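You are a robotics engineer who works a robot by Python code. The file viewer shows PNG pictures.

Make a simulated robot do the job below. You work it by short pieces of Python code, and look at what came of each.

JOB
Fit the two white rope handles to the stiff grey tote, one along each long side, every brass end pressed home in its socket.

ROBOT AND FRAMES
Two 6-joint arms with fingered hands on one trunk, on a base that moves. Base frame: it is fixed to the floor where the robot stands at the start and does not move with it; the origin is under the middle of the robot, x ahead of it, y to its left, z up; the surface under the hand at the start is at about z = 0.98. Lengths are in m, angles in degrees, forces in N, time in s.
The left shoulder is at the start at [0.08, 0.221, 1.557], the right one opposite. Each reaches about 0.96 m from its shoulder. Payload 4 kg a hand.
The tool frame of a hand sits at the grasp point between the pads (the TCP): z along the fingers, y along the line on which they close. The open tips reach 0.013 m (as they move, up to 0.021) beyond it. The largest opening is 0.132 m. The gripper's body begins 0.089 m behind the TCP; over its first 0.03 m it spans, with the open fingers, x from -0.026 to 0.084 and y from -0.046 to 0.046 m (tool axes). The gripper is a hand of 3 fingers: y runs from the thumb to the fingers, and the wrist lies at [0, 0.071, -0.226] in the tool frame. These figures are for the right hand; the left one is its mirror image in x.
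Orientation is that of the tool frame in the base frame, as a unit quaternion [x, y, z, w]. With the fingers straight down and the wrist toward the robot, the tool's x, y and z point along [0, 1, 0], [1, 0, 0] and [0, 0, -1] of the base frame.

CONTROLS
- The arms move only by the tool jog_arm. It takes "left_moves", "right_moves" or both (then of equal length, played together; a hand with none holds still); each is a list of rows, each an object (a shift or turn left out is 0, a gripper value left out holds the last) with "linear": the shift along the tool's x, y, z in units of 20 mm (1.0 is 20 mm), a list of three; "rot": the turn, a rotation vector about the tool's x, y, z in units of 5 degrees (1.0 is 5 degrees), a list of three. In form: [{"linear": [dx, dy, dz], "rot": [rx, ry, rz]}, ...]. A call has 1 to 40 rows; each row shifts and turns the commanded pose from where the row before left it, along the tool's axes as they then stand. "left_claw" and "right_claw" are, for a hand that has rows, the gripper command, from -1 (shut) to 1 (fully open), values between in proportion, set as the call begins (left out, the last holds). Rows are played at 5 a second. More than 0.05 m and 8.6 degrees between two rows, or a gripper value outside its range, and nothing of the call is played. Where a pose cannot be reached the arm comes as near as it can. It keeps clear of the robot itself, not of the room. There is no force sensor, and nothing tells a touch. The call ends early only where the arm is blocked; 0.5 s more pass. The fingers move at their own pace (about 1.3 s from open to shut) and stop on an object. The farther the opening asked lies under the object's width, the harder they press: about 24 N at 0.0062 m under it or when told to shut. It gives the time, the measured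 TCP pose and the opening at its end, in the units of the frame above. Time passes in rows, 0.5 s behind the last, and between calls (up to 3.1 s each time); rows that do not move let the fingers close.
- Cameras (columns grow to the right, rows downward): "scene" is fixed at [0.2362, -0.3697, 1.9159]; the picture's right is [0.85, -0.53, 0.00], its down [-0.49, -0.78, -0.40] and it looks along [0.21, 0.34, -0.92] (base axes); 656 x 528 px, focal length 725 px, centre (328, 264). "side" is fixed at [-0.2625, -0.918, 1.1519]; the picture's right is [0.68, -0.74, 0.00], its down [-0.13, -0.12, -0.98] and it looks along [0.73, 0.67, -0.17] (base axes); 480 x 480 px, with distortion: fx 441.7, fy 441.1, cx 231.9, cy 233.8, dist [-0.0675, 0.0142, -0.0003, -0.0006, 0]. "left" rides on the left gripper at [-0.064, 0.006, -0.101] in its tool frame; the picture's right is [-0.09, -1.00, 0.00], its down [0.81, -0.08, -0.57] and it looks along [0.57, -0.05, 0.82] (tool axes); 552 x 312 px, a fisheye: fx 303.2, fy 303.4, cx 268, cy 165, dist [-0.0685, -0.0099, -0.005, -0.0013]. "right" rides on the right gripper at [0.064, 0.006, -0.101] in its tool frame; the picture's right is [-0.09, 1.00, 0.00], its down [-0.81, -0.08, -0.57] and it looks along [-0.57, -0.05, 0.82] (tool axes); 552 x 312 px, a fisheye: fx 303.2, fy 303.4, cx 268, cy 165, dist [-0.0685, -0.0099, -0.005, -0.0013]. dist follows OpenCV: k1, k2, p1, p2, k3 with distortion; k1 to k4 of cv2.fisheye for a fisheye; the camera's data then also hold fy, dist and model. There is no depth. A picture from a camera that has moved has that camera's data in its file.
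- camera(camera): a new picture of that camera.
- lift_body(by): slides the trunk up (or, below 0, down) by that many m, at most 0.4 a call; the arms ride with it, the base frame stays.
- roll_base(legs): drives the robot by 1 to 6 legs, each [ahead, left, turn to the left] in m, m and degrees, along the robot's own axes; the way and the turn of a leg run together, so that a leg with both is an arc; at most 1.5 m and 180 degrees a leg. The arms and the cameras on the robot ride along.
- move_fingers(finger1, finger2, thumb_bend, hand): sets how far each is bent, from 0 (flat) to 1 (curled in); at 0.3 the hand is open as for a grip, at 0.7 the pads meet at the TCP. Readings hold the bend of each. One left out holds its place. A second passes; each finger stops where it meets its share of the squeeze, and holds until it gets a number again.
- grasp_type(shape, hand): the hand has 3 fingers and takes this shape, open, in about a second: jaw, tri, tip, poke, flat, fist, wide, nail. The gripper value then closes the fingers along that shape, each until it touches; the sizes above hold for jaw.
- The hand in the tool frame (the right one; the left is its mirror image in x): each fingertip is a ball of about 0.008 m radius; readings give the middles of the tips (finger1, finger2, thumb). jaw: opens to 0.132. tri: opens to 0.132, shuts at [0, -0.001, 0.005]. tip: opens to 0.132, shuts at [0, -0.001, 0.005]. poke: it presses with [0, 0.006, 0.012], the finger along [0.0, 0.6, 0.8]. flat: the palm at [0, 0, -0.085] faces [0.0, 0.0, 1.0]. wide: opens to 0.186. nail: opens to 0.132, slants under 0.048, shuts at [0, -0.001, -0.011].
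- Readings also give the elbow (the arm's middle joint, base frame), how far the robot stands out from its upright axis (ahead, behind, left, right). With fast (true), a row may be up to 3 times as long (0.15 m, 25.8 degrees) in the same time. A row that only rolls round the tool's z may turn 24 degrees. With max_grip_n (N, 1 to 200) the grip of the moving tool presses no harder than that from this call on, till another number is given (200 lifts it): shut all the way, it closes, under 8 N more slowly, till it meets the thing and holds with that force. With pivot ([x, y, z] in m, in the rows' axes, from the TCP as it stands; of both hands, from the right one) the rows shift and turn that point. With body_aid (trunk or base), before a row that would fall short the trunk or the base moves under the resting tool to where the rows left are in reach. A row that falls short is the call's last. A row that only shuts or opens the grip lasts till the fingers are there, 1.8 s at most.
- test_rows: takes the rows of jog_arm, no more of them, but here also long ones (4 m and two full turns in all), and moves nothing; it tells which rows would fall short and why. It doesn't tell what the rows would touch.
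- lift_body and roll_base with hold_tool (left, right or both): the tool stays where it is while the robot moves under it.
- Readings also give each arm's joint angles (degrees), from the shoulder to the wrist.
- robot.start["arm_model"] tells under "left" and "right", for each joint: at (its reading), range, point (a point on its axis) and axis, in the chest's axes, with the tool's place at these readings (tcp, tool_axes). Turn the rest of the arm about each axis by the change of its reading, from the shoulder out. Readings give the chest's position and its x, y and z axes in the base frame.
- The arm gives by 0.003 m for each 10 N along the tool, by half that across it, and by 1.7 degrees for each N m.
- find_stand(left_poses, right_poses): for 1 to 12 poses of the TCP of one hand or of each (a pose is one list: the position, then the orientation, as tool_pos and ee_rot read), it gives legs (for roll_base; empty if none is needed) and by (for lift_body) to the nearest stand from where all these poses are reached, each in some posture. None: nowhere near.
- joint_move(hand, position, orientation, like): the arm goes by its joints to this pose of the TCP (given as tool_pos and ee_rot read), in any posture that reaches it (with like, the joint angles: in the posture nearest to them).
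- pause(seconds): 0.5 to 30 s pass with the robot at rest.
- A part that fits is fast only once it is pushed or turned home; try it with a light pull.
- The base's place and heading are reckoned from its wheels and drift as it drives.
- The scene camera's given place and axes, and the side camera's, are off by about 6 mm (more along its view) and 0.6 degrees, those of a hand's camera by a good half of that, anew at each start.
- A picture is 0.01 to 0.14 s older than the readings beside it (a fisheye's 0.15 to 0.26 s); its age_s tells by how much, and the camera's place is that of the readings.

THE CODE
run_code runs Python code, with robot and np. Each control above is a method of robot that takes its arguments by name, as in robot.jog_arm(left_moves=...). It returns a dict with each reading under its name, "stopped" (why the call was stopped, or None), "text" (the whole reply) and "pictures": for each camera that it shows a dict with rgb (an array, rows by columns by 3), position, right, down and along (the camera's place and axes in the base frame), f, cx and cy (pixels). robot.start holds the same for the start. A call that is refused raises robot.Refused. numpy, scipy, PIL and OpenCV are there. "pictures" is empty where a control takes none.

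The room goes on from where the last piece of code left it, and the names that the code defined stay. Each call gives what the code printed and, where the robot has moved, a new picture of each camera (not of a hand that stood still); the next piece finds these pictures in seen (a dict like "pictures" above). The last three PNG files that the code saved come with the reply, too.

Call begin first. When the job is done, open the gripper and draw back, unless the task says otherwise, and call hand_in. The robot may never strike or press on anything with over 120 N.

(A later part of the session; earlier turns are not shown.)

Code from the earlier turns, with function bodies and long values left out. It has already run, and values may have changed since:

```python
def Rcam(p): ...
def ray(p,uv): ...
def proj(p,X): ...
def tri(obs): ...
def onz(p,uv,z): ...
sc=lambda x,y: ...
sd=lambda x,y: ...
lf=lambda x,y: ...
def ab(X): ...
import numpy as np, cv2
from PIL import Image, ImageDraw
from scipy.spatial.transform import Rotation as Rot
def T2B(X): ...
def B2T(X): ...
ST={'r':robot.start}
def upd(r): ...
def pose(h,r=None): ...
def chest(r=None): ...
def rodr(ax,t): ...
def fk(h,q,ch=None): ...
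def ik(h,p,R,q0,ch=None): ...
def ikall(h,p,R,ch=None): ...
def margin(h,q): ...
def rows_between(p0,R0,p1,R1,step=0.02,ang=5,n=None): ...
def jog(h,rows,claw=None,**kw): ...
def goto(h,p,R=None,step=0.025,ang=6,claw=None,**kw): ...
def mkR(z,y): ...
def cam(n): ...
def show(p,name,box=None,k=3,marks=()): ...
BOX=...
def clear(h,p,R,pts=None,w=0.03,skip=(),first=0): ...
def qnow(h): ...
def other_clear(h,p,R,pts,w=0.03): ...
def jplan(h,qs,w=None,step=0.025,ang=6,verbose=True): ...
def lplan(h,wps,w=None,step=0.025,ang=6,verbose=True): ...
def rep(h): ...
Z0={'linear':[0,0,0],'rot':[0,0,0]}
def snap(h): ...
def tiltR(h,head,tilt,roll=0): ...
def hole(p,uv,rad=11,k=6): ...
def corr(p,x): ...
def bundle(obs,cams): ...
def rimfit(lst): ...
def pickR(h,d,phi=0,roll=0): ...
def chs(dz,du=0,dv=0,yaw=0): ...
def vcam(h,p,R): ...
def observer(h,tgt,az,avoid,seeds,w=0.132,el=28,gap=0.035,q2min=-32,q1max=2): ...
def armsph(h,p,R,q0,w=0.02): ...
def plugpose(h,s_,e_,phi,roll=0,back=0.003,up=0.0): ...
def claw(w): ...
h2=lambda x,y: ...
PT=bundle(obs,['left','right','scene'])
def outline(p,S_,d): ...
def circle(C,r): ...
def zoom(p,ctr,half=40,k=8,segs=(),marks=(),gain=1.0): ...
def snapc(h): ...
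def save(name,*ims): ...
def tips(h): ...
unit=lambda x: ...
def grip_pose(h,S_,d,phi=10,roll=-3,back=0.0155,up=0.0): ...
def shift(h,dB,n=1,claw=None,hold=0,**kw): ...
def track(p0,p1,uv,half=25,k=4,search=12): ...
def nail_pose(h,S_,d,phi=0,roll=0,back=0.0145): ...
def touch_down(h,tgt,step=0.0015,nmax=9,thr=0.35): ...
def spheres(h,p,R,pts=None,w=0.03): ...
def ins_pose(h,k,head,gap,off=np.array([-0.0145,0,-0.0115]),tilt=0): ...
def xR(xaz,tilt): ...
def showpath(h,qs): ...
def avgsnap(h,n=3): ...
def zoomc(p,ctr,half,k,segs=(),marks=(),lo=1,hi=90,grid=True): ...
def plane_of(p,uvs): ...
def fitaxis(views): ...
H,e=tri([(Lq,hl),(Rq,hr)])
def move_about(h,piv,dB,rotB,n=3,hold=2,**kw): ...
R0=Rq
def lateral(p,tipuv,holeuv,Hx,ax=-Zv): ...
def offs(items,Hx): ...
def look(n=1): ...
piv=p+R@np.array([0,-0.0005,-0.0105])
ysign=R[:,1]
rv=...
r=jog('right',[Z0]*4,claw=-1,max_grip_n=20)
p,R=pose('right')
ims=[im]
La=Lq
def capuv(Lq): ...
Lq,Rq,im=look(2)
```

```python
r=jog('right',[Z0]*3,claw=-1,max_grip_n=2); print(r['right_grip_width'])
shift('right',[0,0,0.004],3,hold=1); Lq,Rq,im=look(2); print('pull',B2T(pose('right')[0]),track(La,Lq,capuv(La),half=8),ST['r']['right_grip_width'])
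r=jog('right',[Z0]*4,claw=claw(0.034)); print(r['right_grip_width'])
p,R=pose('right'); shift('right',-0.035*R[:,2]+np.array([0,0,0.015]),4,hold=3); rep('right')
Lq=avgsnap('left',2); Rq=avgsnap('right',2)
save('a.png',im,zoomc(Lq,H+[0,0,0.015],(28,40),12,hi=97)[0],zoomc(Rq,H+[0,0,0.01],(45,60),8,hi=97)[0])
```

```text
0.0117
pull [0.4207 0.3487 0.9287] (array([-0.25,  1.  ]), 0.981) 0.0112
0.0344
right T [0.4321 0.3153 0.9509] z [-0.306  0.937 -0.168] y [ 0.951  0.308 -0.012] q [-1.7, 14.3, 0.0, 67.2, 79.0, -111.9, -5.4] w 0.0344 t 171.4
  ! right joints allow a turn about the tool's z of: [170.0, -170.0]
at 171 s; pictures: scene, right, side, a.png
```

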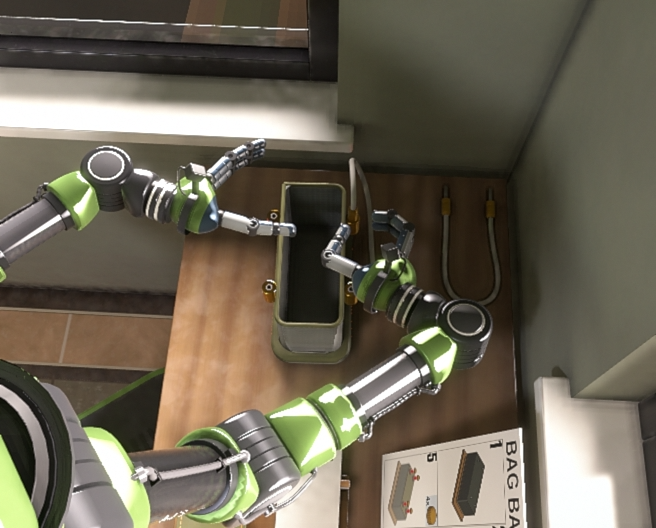

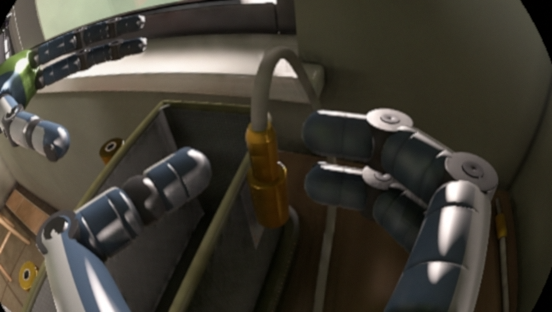

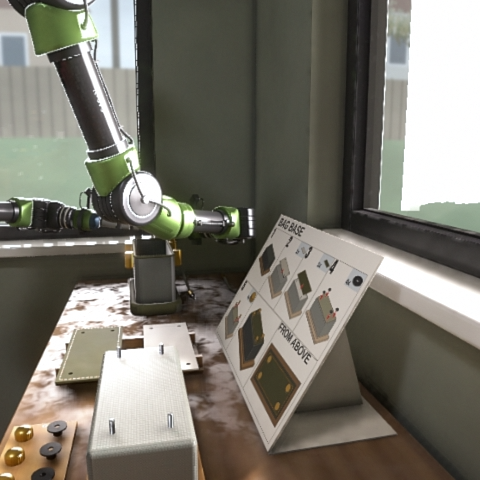

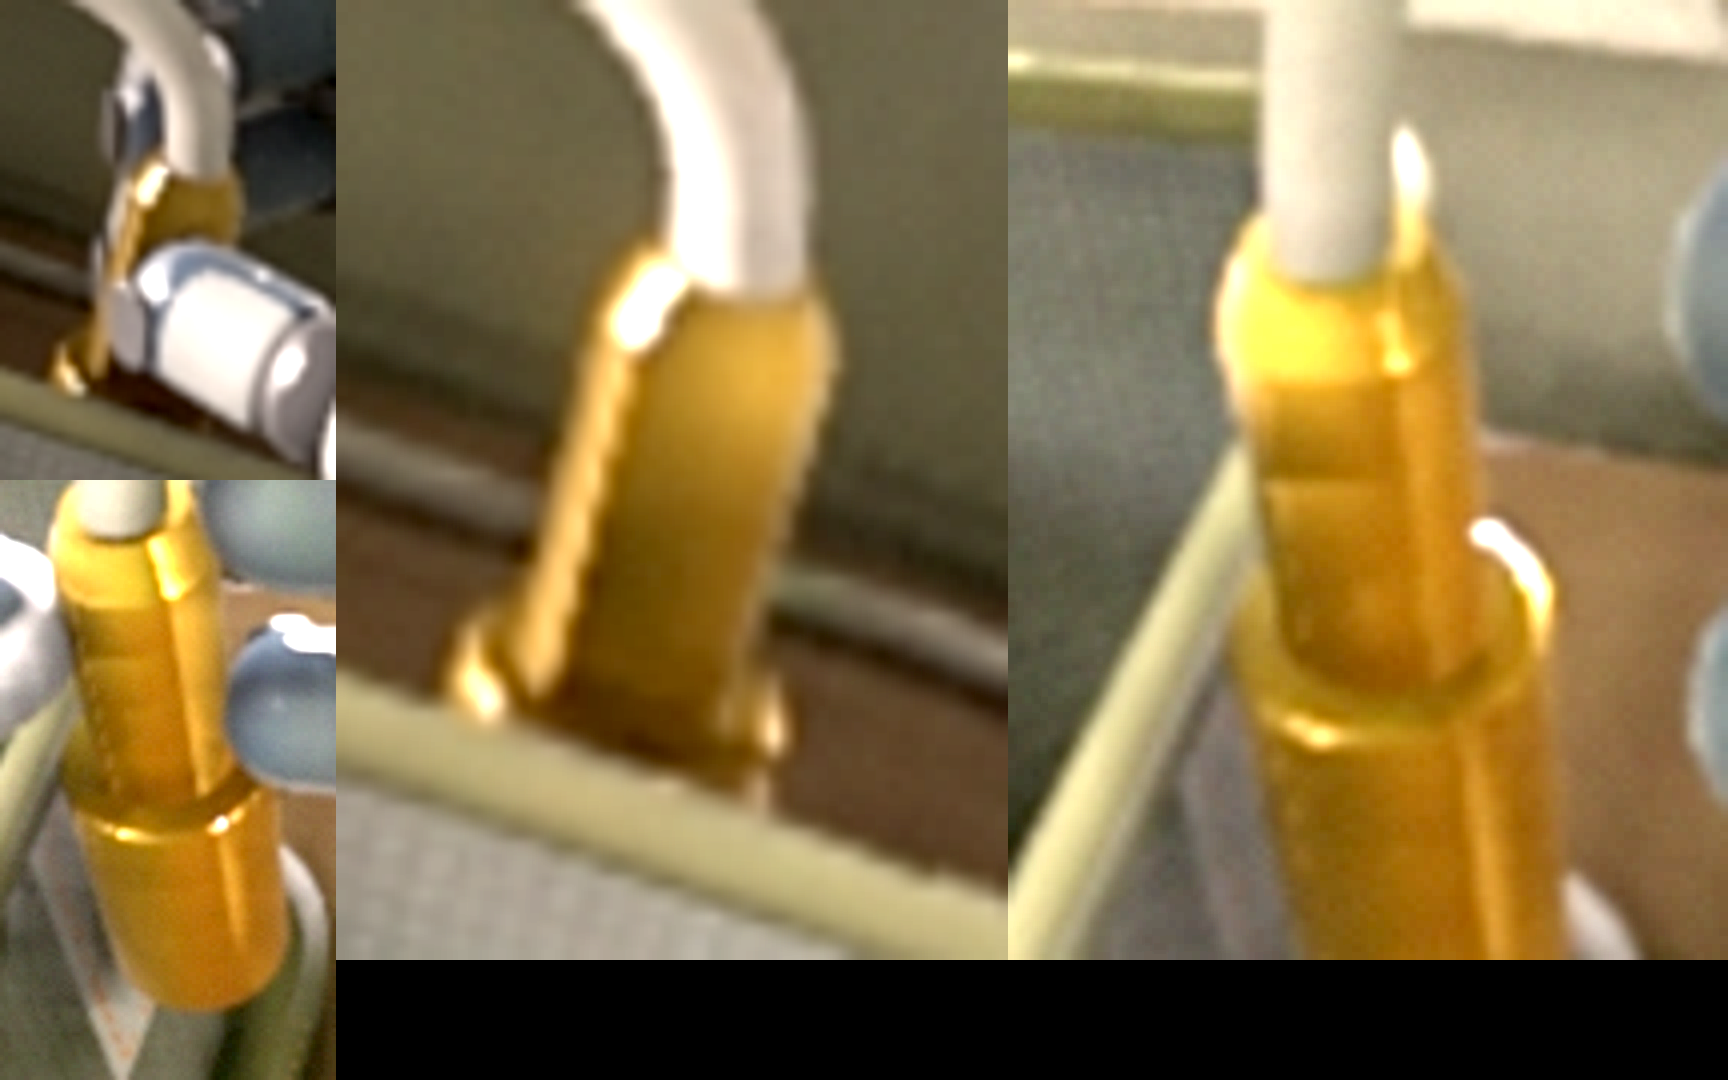

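```python
way=[(T2B([0.47,0.28,0.98]),xR(95,18)),(T2B([0.50,0.24,0.96]),xR(78,42))]
rowsR=lplan('right',way,step=0.015,ang=4); t=robot.test_rows(right_moves=rowsR[:40])['text'].split('\n')[0]; print(t)
if t.startswith('every'):
    jog('right',rowsR,claw=1,max_grip_n=20); upd(robot.pause(seconds=1)); rep('right')
    Rq=avgsnap('right',2); Sc=snapc('scene')
    save('a.png',zoomc(Rq,(276,156),(276,156),3,hi=97)[0])
```

```text
rows 12 ikerr 0.0 maxdq 5.3 margin 4.2 clear (0.0163, 'sign4', 18) at 3 other 0.048 qend [   3.    4.    0.  101.   61. -103.   40.]
every row is in reach
right T [0.4993 0.2413 0.9602] z [ 0.15   0.724 -0.673] y [ 0.978 -0.207 -0.004] q [2.8, 3.5, 0.0, 101.9, 61.1, -103.1, 40.7] w 0.1309 t 175.6
at 176 s; pictures: scene, right, side, a.png
```

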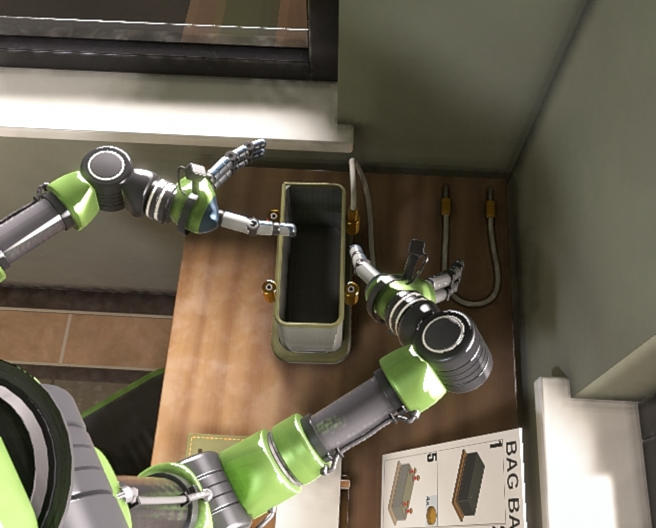

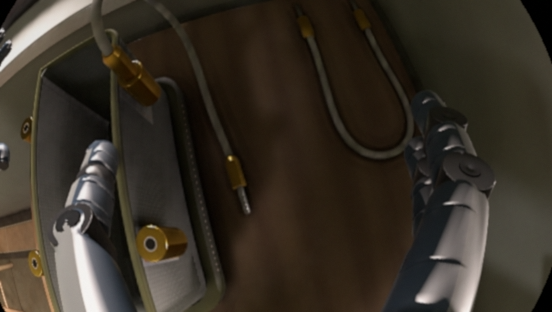

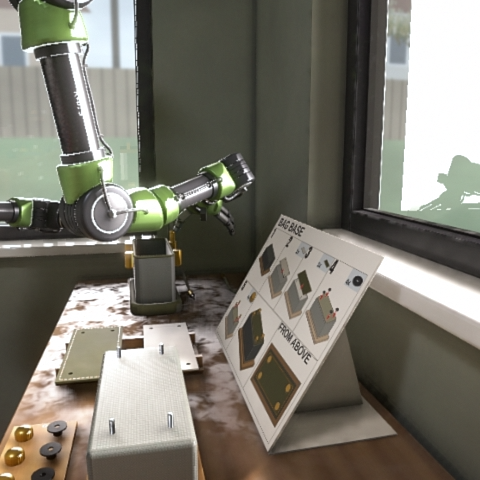

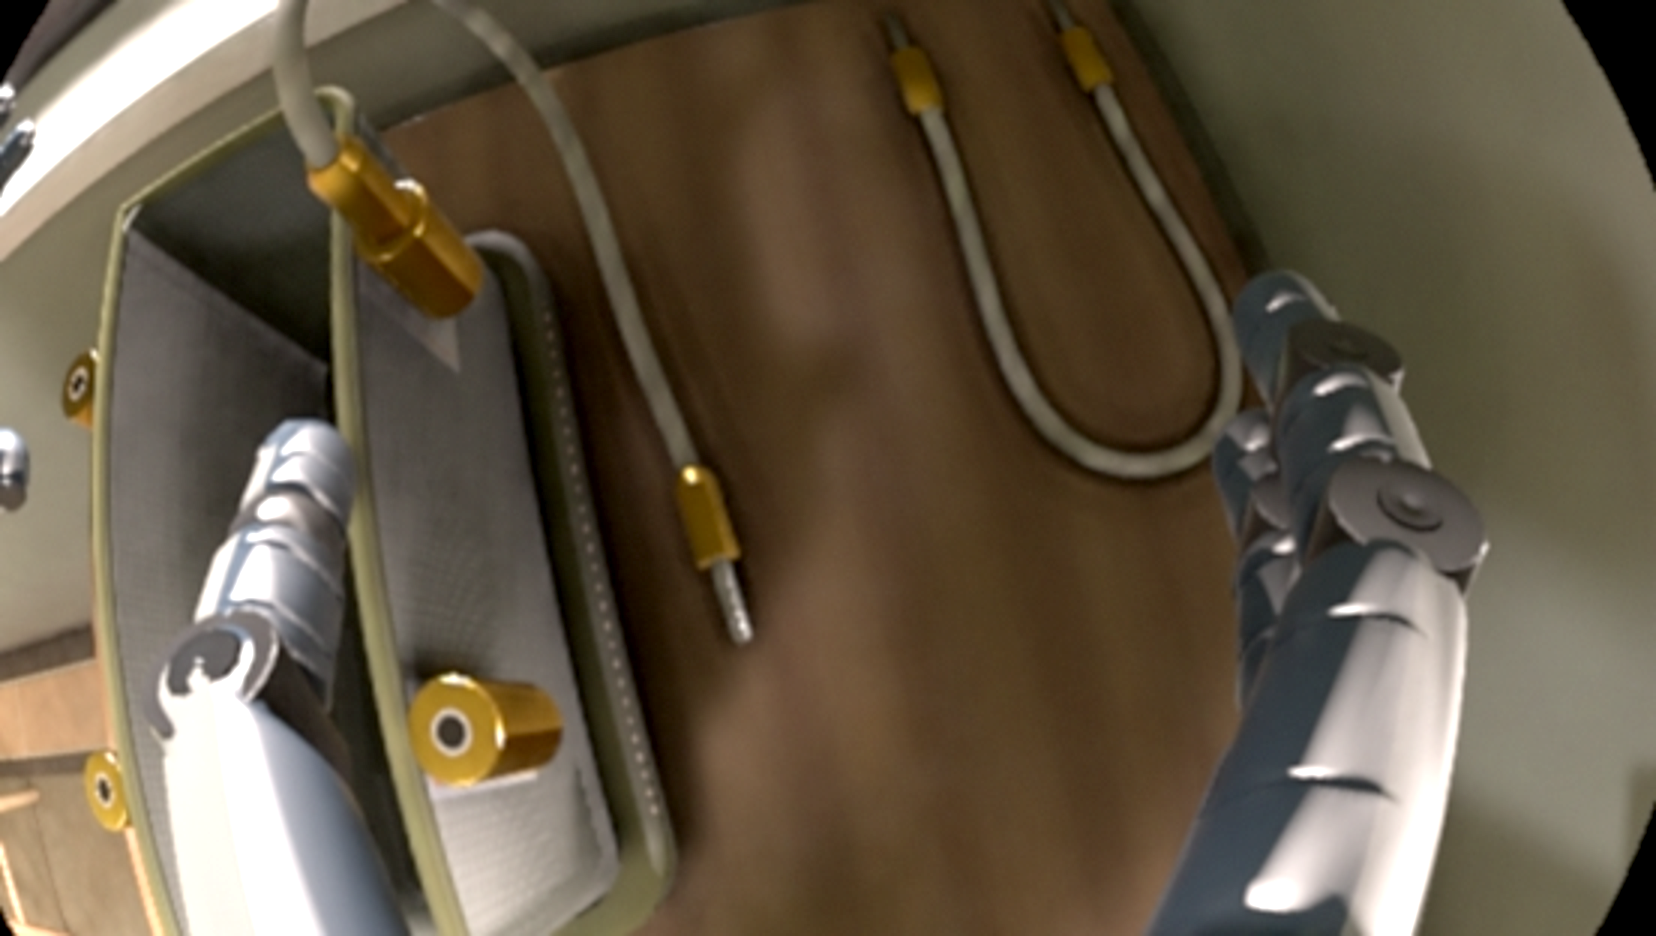

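```python
for k,uv,z in (('rear',(693,470),0.769),('front',(720,562),0.769),('tip',(742,640),0.769),('tray',(600,560),0.785),('tray top',(585,560),0.79),('wall',(547,560),0.79),('Abend',(1130,465),0.766),('A',(1010,360),0.766)):
    print(k,B2T(onz(Rq,lf(*uv),z)))
# knuckle places from the hand camera, on the finger's side plane
for nm,pic,uv,x in (('thumb knuckle open',Rq,lf(212,662),0.012),('thumb knuckle nail',R0,(77,216),0.012),('finger knuckle nail',R0,(442,158),0.023),('finger knuckle open',Rq,lf(1410,505),0.023)):
    pt,Rt=pic['tool']; o,d=ray(pic,uv); o=Rt.T@(o-pt); d=Rt.T@d; print(nm,o+d*(x-o[0])/d[0])
print(ST['r']['right_fingertips'])
```

```text
rear [0.4675 0.2968 0.769 ]
front [0.4685 0.2625 0.769 ]
tip [0.4687 0.2345 0.769 ]
tray [0.4311 0.2714 0.785 ]
tray top [0.4273 0.2717 0.79  ]
wall [0.4142 0.2754 0.79  ]
Abend [0.6187 0.2545 0.766 ]
A [0.5885 0.3045 0.766 ]
thumb knuckle open [ 0.012  -0.0536 -0.0499]
thumb knuckle nail [ 0.012  -0.0562 -0.0447]
finger knuckle nail [ 0.023   0.0516 -0.0441]
finger knuckle open [ 0.023   0.0584 -0.0525]
[[0.0122, 0.0734, 0.0054], [-0.012, 0.0745, 0.0048], [0.0003, -0.0752, 0.0033]]
at 176 s; pictures: none, as the robot has not moved
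```

```python
BOX['tray']=([0.292,0.14,0.75],[0.431,0.42,0.79])
BOX['plugW2']=([0.414,0.33,0.9],[0.433,0.44,0.99])
def thumb_pose(tipT,head,tilt,roll):
    R=xR(head,tilt)@Rot.from_euler('x',roll,degrees=True).as_matrix()
    return T2B(tipT)-R@np.array([0,-0.075,0.004]),R
for roll in (10,-10):
    p,R=thumb_pose([0.446,0.286,0.772],90,75,roll); print(roll,B2T(p),B2T(p+R@[0.012,0.074,0.005]),B2T(p+R@[-0.012,0.074,0.005]),B2T(p+R@[0,0,-0.11]),B2T(p+R@[0,0.071,-0.226]))
roll=10 if (thumb_pose([0.446,0.286,0.772],90,75,10)[0][2]>0.78) else -10
way=[thumb_pose([0.455,0.275,0.89],88,55,roll),thumb_pose([0.448,0.286,0.83],90,68,roll),thumb_pose([0.446,0.286,0.795],90,75,roll)]
_sph=spheres
def spheres(h,p,R,pts=None,w=0.03):
    sx=1 if h=='right' else -1
    L=[]; nail=ST['r'][h+'_shape']=='nail' and w<0.05; zt_=-0.0115 if nail else 0.005
    for x,sg in ((0.012,1),(-0.012,1),(0,-1)):
        tip=np.array([x,sg*(w/2+0.008),zt_]); kn=np.array([x,sg*0.058,-0.047]); mid=(tip+kn)/2+np.array([0,0,0.005 if nail else 0.002])
        L+=[(*tip,0.008),(*mid,0.0105),(*kn,0.012),(x,sg*0.042,-0.078,0.012)]
    for y in (-0.019,0.019): L.append((0,y,-0.108,0.028))
    L+= [(0.064*sx,0.0,-0.108,0.024),(0.04*sx,0,-0.125,0.024),(0,0,-0.135,0.036),(0,0.025,-0.172,0.04),(0,0.071,-0.226,0.06)]
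    L=np.array(L); C=p+L[:,:3]@R.T; rr=L[:,3]
    if pts is not None:
        e,wv,sh=pts[3],pts[5],pts[1]
        ex=[e+(wv-e)*t for t in (0,0.25,0.5,0.75)]+[sh+(e-sh)*t for t in (0.4,0.7)]
        C=np.vstack([C,ex]); rr=np.r_[rr,0.075,0.06,0.05,0.045,0.06,0.06]
    return C,rr
def run(h,way,step=0.015,ang=4,w=None,go=True,hold=2,**kw):
    rows=lplan(h,way,step=step,ang=ang,w=w)
    t=robot.test_rows(**{h+'_moves':rows[:40]})['text'].split('\n')[0]
    if not t.startswith('every'): print(t); return False
    if go: jog(h,rows+[Z0]*hold,**kw); rep(h)
    return True
run('right',way+[thumb_pose([0.446,0.286,0.772],90,75,roll),thumb_pose([0.49,0.286,0.772],90,75,roll)],go=False)
```

```text
10 [0.5206 0.2884 0.7632] [0.5926 0.3045 0.7492] [0.5926 0.2814 0.743 ] [0.5397 0.2603 0.8679] [0.6297 0.2339 0.9663]
-10 [0.5192 0.2816 0.7884] [0.5929 0.2911 0.7991] [0.5929 0.268  0.7929] [0.5001 0.2536 0.893 ] [0.5498 0.2208 1.0153]
rows 18 ikerr 0.0 maxdq 4.3 margin 11.8 clear (0.0023, 'table', 8) at 14 other 0.097 qend [ -8.  30.   0.  48.  30. -92.  35.]
at 176 s; pictures: scene, side
```

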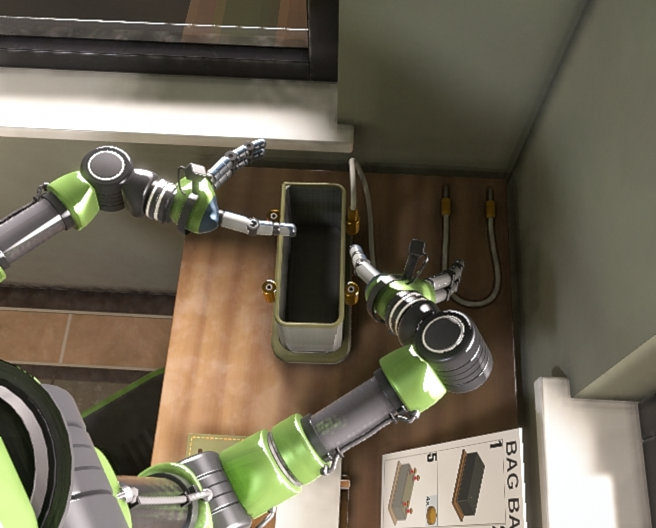

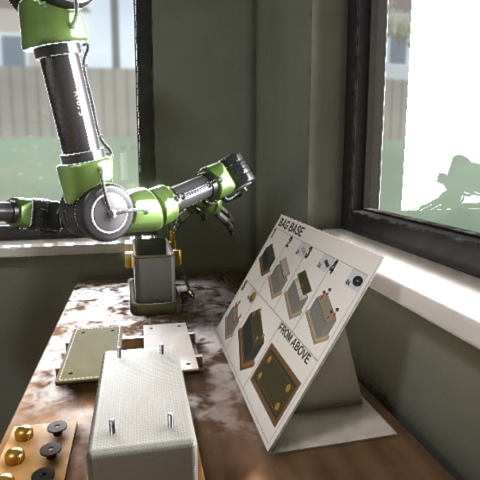

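```python
run('right',way,hold=3)
Rq=avgsnap('right',2); SB1=T2B([0.4685,0.2655,0.769]); dB1=T2B([0.02,-1,0]); dB1=unit(dB1)
th=tips('right')[2]; print(B2T(th))
save('a.png',zoomc(Rq,(276,156),(276,156),3,outline(Rq,SB1,dB1),marks=[th,np.r_[th[:2],0.772]],hi=97)[0])
```

```text
rows 13 ikerr 0.0 maxdq 3.6 margin 11.8 clear (0.0092, 'tray', 8) at 12 other 0.097 qend [-11.  22.   0.  65.  31. -98.  42.]
right T [0.52   0.2828 0.8126] z [ 0.177  0.259 -0.95 ] y [ 0.984 -0.044  0.172] q [-11.8, 21.0, 0.0, 66.1, 31.1, -98.5, 42.2] w 0.1309 t 178.9
  ! right joints allow a turn about the tool's z of: [120.0, -220.0]
[0.4466 0.2873 0.7966]
at 179 s; pictures: scene, right, side, a.png
```

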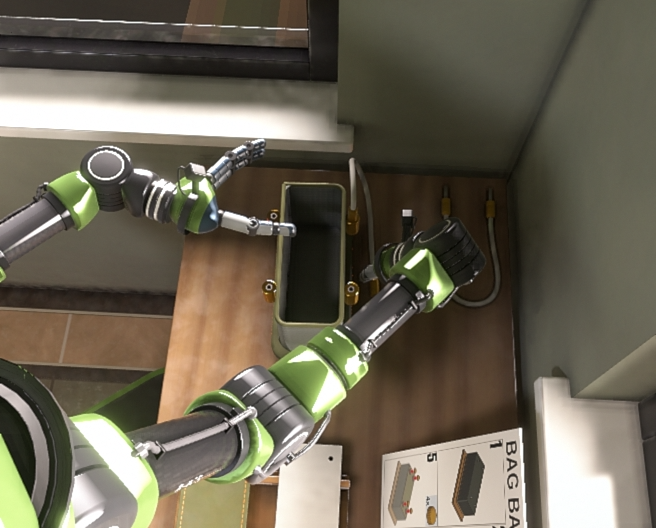

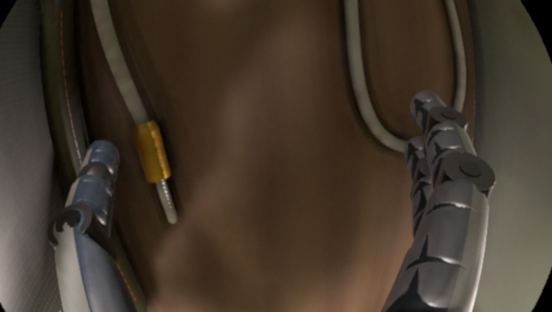

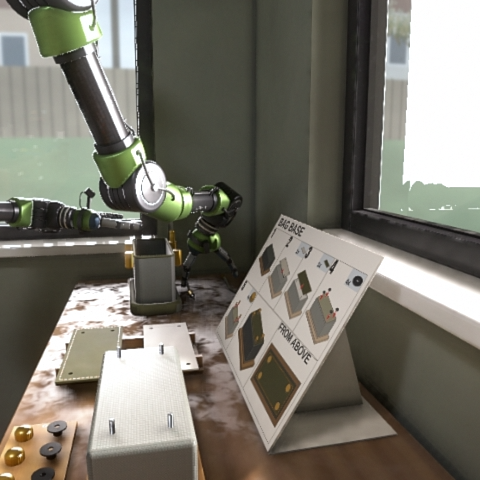

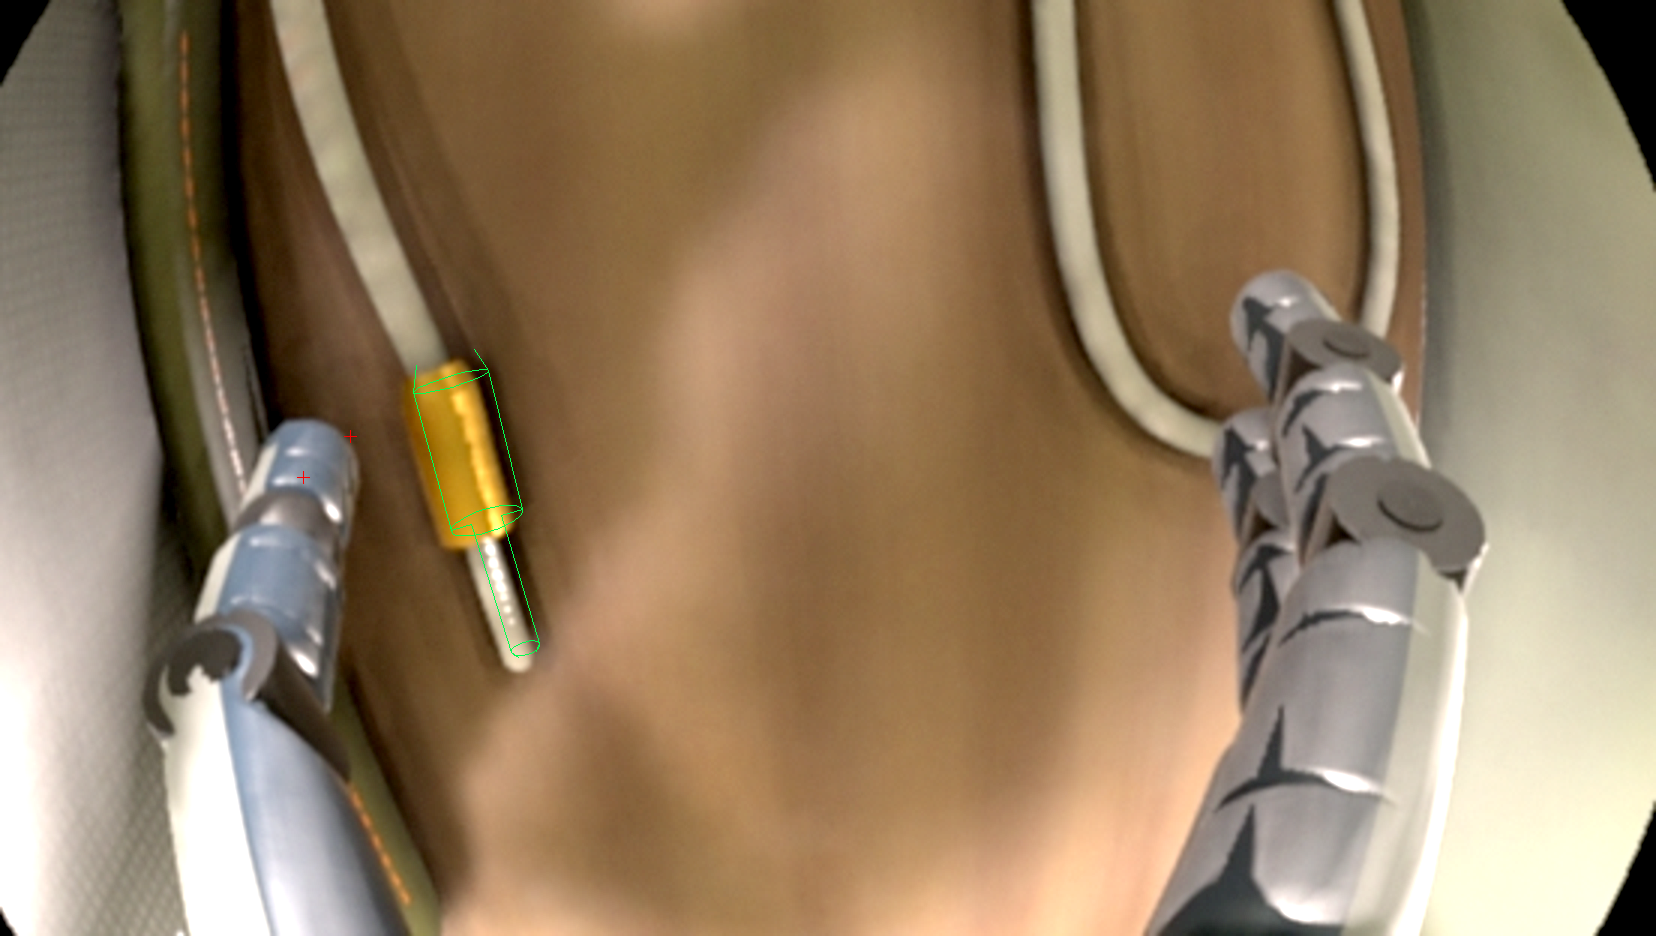

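```python
shift('right',T2B([-0.001,-0.005,-0.0235]),4,hold=1); print(B2T(tips('right')[2]))
shift('right',T2B([0.058,0,0]),12,hold=2); print(B2T(tips('right')[2])); Ra=snapc('right')
shift('right',T2B([-0.018,0,0.002]),3,hold=4); print(B2T(tips('right')[2])); Rq=snapc('right')
save('a.png',np.vstack([zoomc(q,(276,156),(276,156),2,hi=97)[0] for q in (Ra,Rq)]))
```

```text
[0.4468 0.2822 0.7708]
[0.5048 0.2813 0.7721]
[0.4865 0.2803 0.7733]
at 185 s; pictures: scene, right, side, a.png
```

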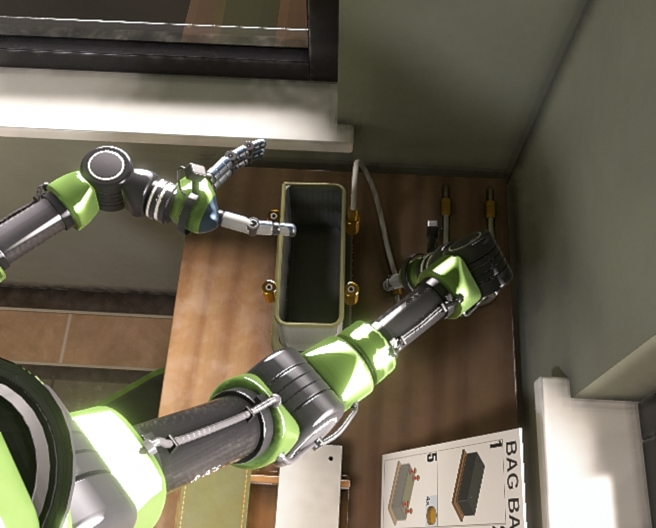

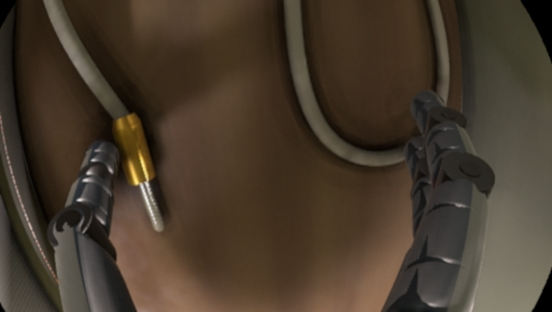

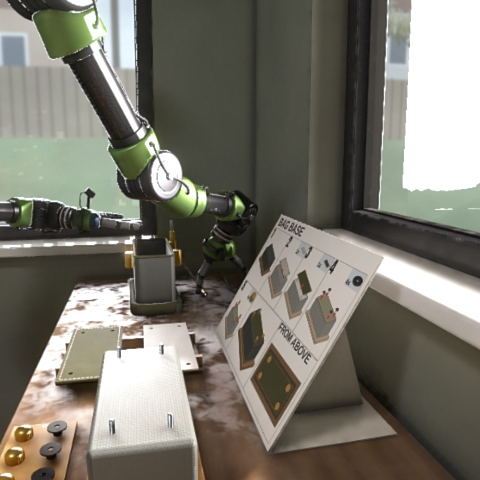

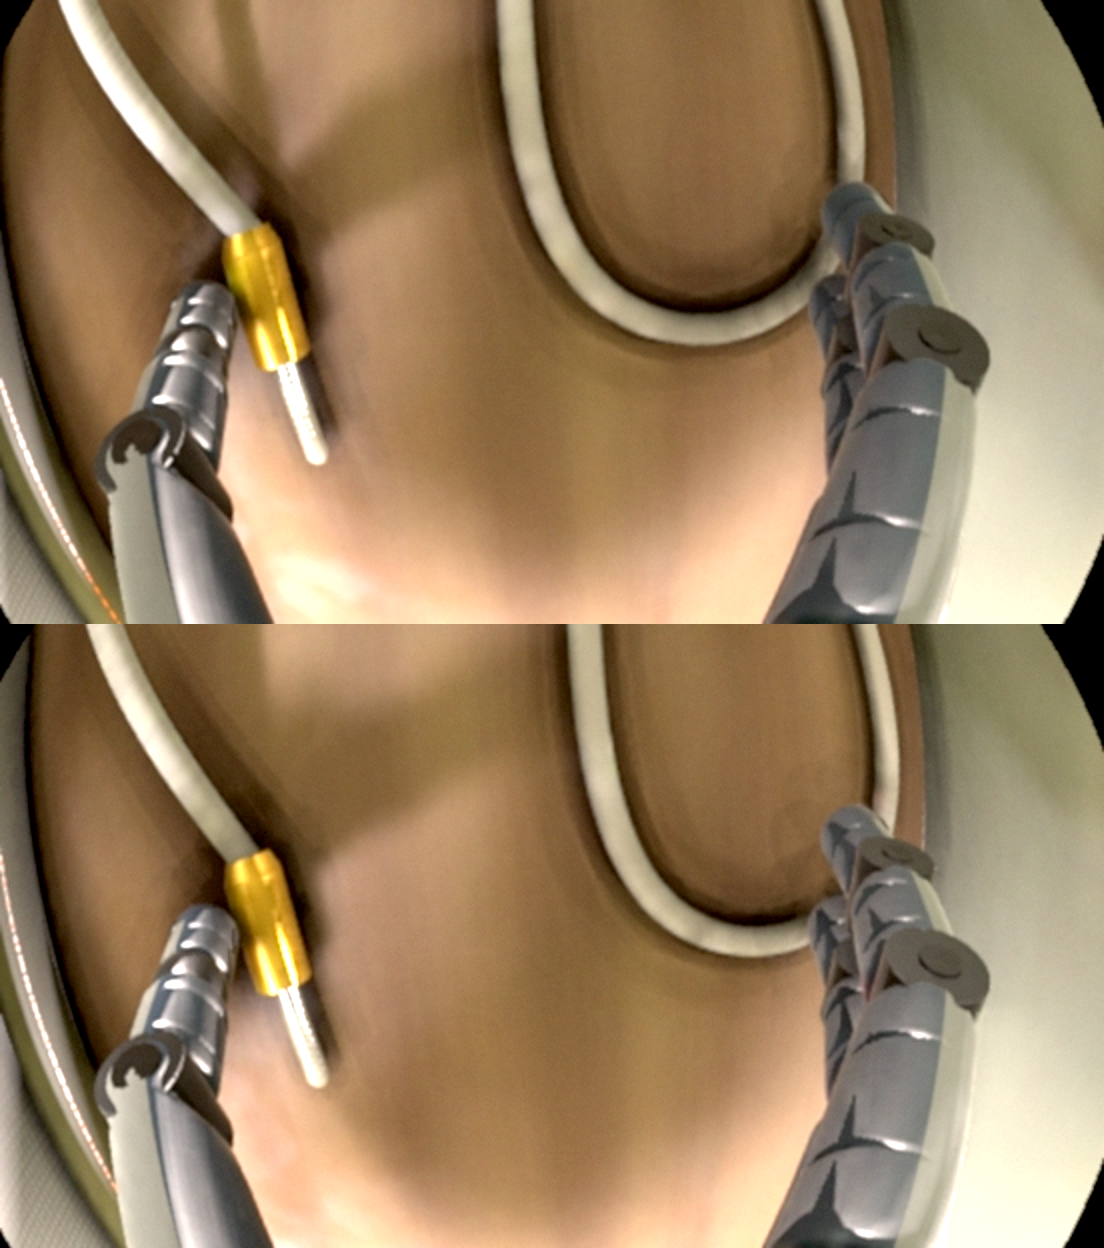

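```python
upd(robot.grasp_type(shape='nail',hand='left'))
for w in (0.11,0.09,0.07,0.058,0.052,0.047,0.043,0.039,0.035,0.030,0.026):
    r=jog('left',[Z0]*3,claw=claw(w)); print(w,r['left_grip_width'],r['left_fingertips'],r['left_bend'])
upd(robot.grasp_type(shape='jaw',hand='left'))
```

```text
0.11 0.1099 [[-0.0116, 0.0633, 0.0051], [0.0118, 0.0628, 0.0047], [-0.0002, -0.0643, 0.0032]] [0.37, 0.37, 0.36]
0.09 0.0913 [[-0.0121, 0.0528, 0.0049], [0.0123, 0.0533, 0.0053], [-0.0002, -0.0533, 0.004]] [0.43, 0.43, 0.42]
0.07 0.07 [[-0.0113, 0.0427, 0.0039], [0.0119, 0.0422, 0.0041], [0.0005, -0.0433, 0.0027]] [0.49, 0.49, 0.48]
0.058 0.058 [[-0.0121, 0.0376, -0.0036], [0.0127, 0.0362, -0.004], [0.0007, -0.0378, -0.0056]] [0.54, 0.54, 0.48]
0.052 0.0519 [[-0.0124, 0.0341, -0.0081], [0.0128, 0.0338, -0.0091], [-0.0002, -0.0356, -0.0087]] [0.57, 0.57, 0.48]
0.047 0.0465 [[-0.0123, 0.0315, -0.0101], [0.0128, 0.031, -0.0105], [-0.0002, -0.0323, -0.0118]] [0.6, 0.6, 0.48]
0.043 0.043 [[-0.0118, 0.0287, -0.0112], [0.0125, 0.03, -0.0112], [0.0002, -0.0299, -0.0126]] [0.61, 0.61, 0.48]
0.039 0.0382 [[-0.0123, 0.0269, -0.0115], [0.0124, 0.0277, -0.0116], [0.0004, -0.0276, -0.0124]] [0.63, 0.62, 0.48]
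0.035 0.0338 [[-0.0123, 0.0252, -0.0109], [0.0118, 0.0258, -0.0116], [0.0002, -0.026, -0.0114]] [0.64, 0.64, 0.48]
0.03 0.0291 [[-0.0118, 0.0224, -0.0101], [0.0118, 0.0229, -0.01], [-0.0003, -0.0247, -0.0124]] [0.66, 0.66, 0.48]
0.026 0.025 [[-0.0124, 0.0205, -0.0115], [0.0117, 0.0213, -0.011], [-0.0004, -0.0209, -0.0125]] [0.68, 0.68, 0.48]
at 201 s; pictures: scene, side
```

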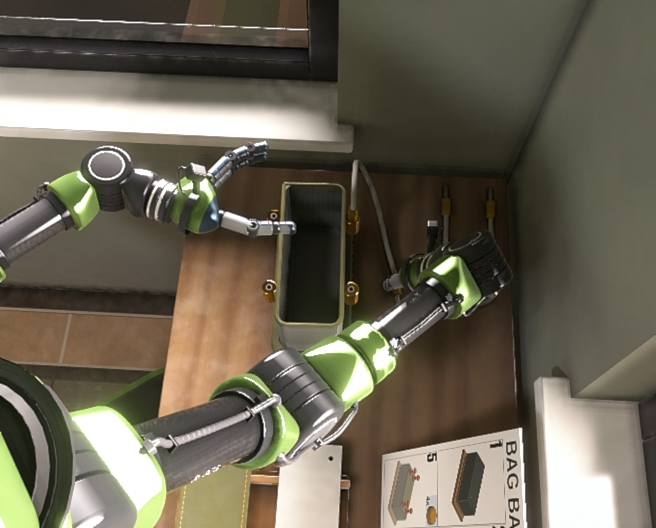

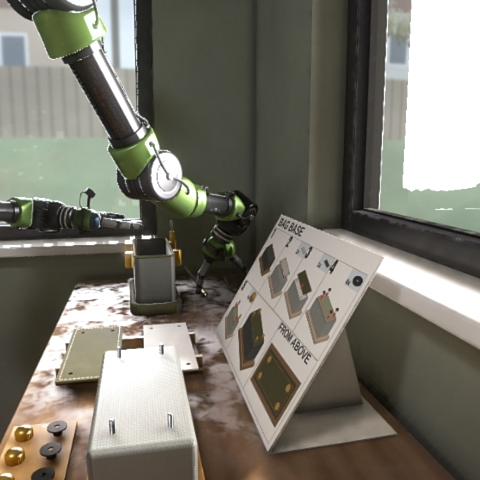

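```python
def thumbT(w): return np.array([0,-(w/2+0.009),np.interp(w,[0.02,0.047,0.052,0.058,0.072,0.132],[-0.012,-0.0118,-0.009,-0.0052,0.003,0.0035])])
def tp(w,tipT,head,tilt,roll):
    R=xR(head,tilt)@Rot.from_euler('x',roll,degrees=True).as_matrix(); return T2B(tipT)-R@thumbT(w),R
tipT=[0.491,0.2795,0.7722]
sched=[(0.118,76,-10),(0.104,77,-10),(0.09,78,-10),(0.078,80,-10),(0.070,81,-10),(0.064,82,-10),(0.058,83,-10),(0.053,84,-9),(0.047,85,-8),(0.037,88,-4),(0.027,90,0)]
way=[tp(w,tipT,91,t,ro) for w,t,ro in sched]
if run('right',way,go=False,w=0.027):
    ims=[]
    for (w,t,ro),(p1,R1) in zip(sched,way):
        p0,R0=pose('right') if not ims else (pp_,RR_)
        r=jog('right',rows_between(p0,R0,p1,R1,n=1),claw=claw(w)); pp_,RR_=p1,R1
        print(w,r['right_grip_width'],B2T(tips('right')[2]),B2T(tips('right')[0]),B2T(tips('right')[1]))
        ims.append(cam('right')['rgb'][60:260,60:400])
    Rq=avgsnap('right',2); rep('right')
    Image.fromarray(np.vstack([np.hstack(ims[0:8:2]),np.hstack(ims[7:11])])).save('a.png')
    save('b.png',zoomc(Rq,(258,175),(100,100),5,marks=tips('right'),hi=97)[0])
```

```text
rows 13 ikerr 6.6 maxdq 11.0 margin 10.1 clear (0.0028, 'table', 0) at 12 other 0.147 qend [-13.  46.   0.  12.  27. -87.  37.]
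0.118 0.1201 [0.4954 0.2815 0.7712] [0.6218 0.29   0.7959] [0.6241 0.2661 0.7895]
0.104 0.1029 [0.4975 0.2808 0.7722] [0.6089 0.2893 0.7935] [0.6121 0.2676 0.7883]
0.09 0.0888 [0.4933 0.2793 0.7709] [0.5961 0.2897 0.7912] [0.5982 0.2657 0.787 ]
0.078 0.0735 [0.4939 0.2803 0.7719] [0.5842 0.2909 0.7893] [0.5824 0.2663 0.7843]
0.07 0.0706 [0.4915 0.2793 0.7718] [0.5774 0.29   0.7872] [0.5775 0.2667 0.7832]
0.064 0.0659 [0.5106 0.2809 0.7767] [0.5575 0.2928 0.7837] [0.5574 0.2679 0.7806]
0.058 0.0591 [0.4946 0.2799 0.7738] [0.5609 0.2924 0.784 ] [0.5623 0.2681 0.7813]
0.053 0.0525 [0.4928 0.2801 0.7724] [0.5603 0.2918 0.7828] [0.5616 0.2686 0.78  ]
0.047 0.0469 [0.4927 0.2802 0.7719] [0.5558 0.2921 0.78  ] [0.5568 0.2682 0.7778]
0.037 0.037 [0.4923 0.2797 0.773 ] [0.5463 0.2925 0.7752] [0.5471 0.2686 0.7749]
0.027 0.0263 [0.4935 0.2811 0.7718] [0.5364 0.2937 0.7723] [0.5372 0.2683 0.7709]
right T [0.5159 0.2811 0.7604] z [ 0.036  0.017 -0.999] y [0.999 0.019 0.036] q [-13.7, 45.0, 0.0, 15.6, 26.8, -88.8, 38.0] w 0.0263 t 210.4
  ! right hand out of reach, approached as far as the arm can: row 1 (row 1: the arm is stretched; short by 0.003 m and 2.0 degrees)
  ! right joints allow a turn about the tool's z of: [120.0, 0.0]
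at 210 s; pictures: scene, right, side, a.png, b.png
```

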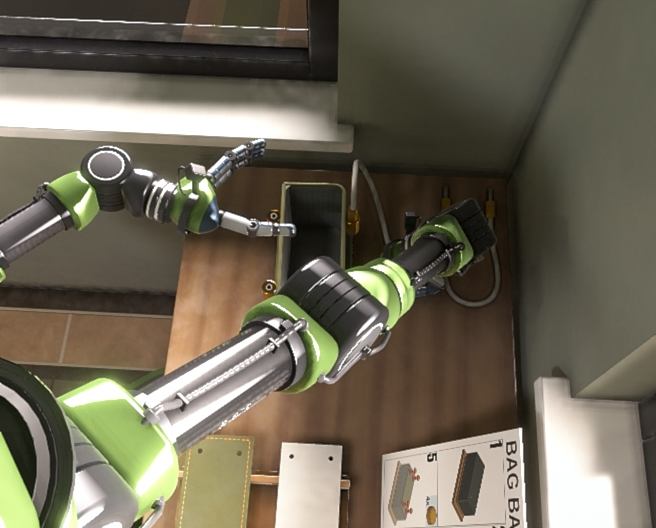

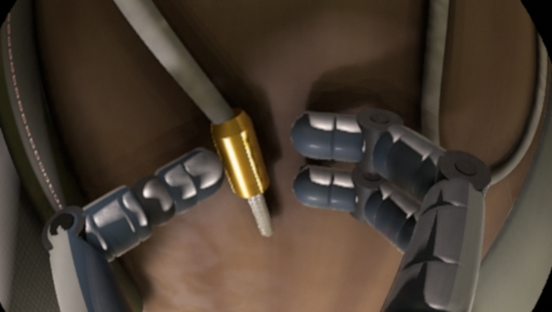

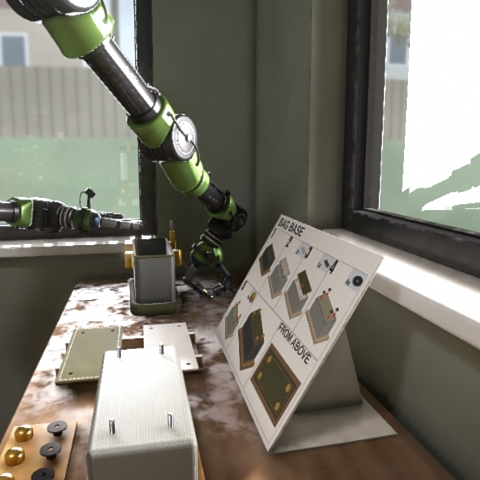

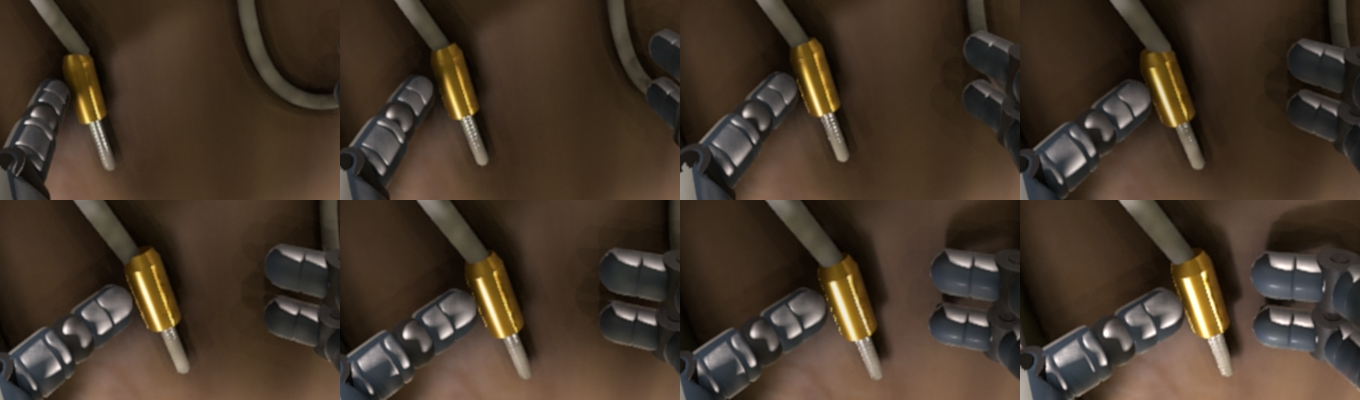

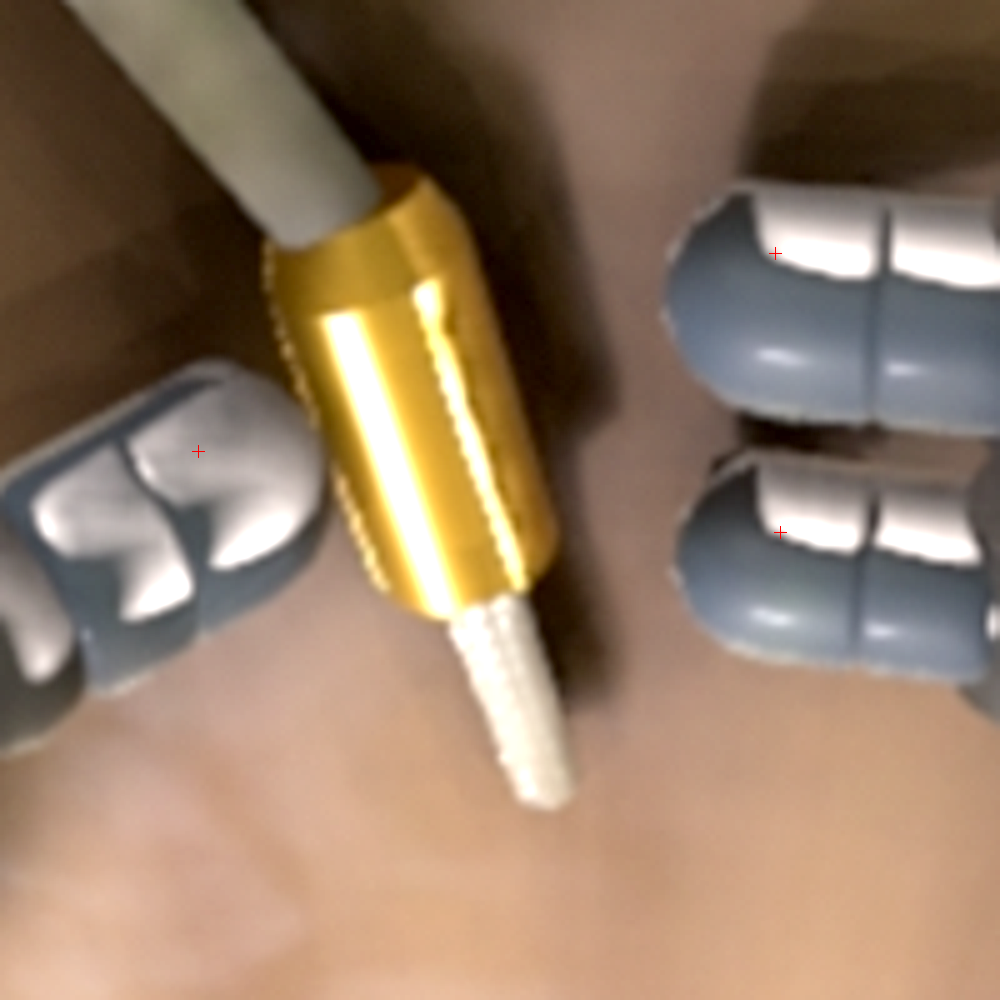

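```python
pO,RO=T2B([0.295,0.235,1.0]),tiltR('left',-3,14)
c=vcam('left',pO-[0,0,0.045],RO); d=B2T(PT['W1']-c['position']); print(proj(c,PT['W1']),proj(c,PT['W1']+[0,0,0.04]),np.linalg.norm(d))
ok=run('left',[(T2B([0.305,0.32,1.0]),tiltR('left',15,14)),(pO,RO)])
if ok:
    r=upd(robot.lift_body(by=-0.04,hold_tool='right')); rep('right'); rep('left'); print(r['chest position'])
    Rq=avgsnap('right',2); save('b.png',zoomc(Rq,(258,175),(100,100),5,marks=tips('right'),hi=97)[0])
```

```text
[279.6192  76.3345] [285.5027  32.9082] 0.24768187653582394
rows 10 ikerr 0.0 maxdq 3.4 margin 23.6 clear (0.0507, 'tote', 0) at 0 other 0.132 qend [ -1. -34.   0. 123.  79. -76.  11.]
left T [0.2963 0.2366 0.9989] z [ 0.968 -0.05  -0.245] y [ 0.052  0.999 -0.   ] q [0.3, -34.6, 0.0, 123.5, 79.1, -77.3, 10.4] w 0.1313 t 213.1
  ! left joints allow a turn about the tool's z of: [250.0, -90.0]
right T [0.5154 0.2797 0.7616] z [ 0.033  0.016 -0.999] y [0.999 0.019 0.034] q [-13.7, 35.1, 0.0, 41.6, 27.6, -103.1, 45.4] w 0.0263 t 214.6
left T [0.2956 0.2371 0.9604] z [ 0.968 -0.05  -0.245] y [ 0.052  0.999 -0.   ] q [0.2, -34.5, 0.0, 123.3, 79.2, -77.2, 10.3] w 0.1313 t 214.6
[0.0016, 0.0009, 1.392]
at 215 s; pictures: scene, left, side, b.png
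```

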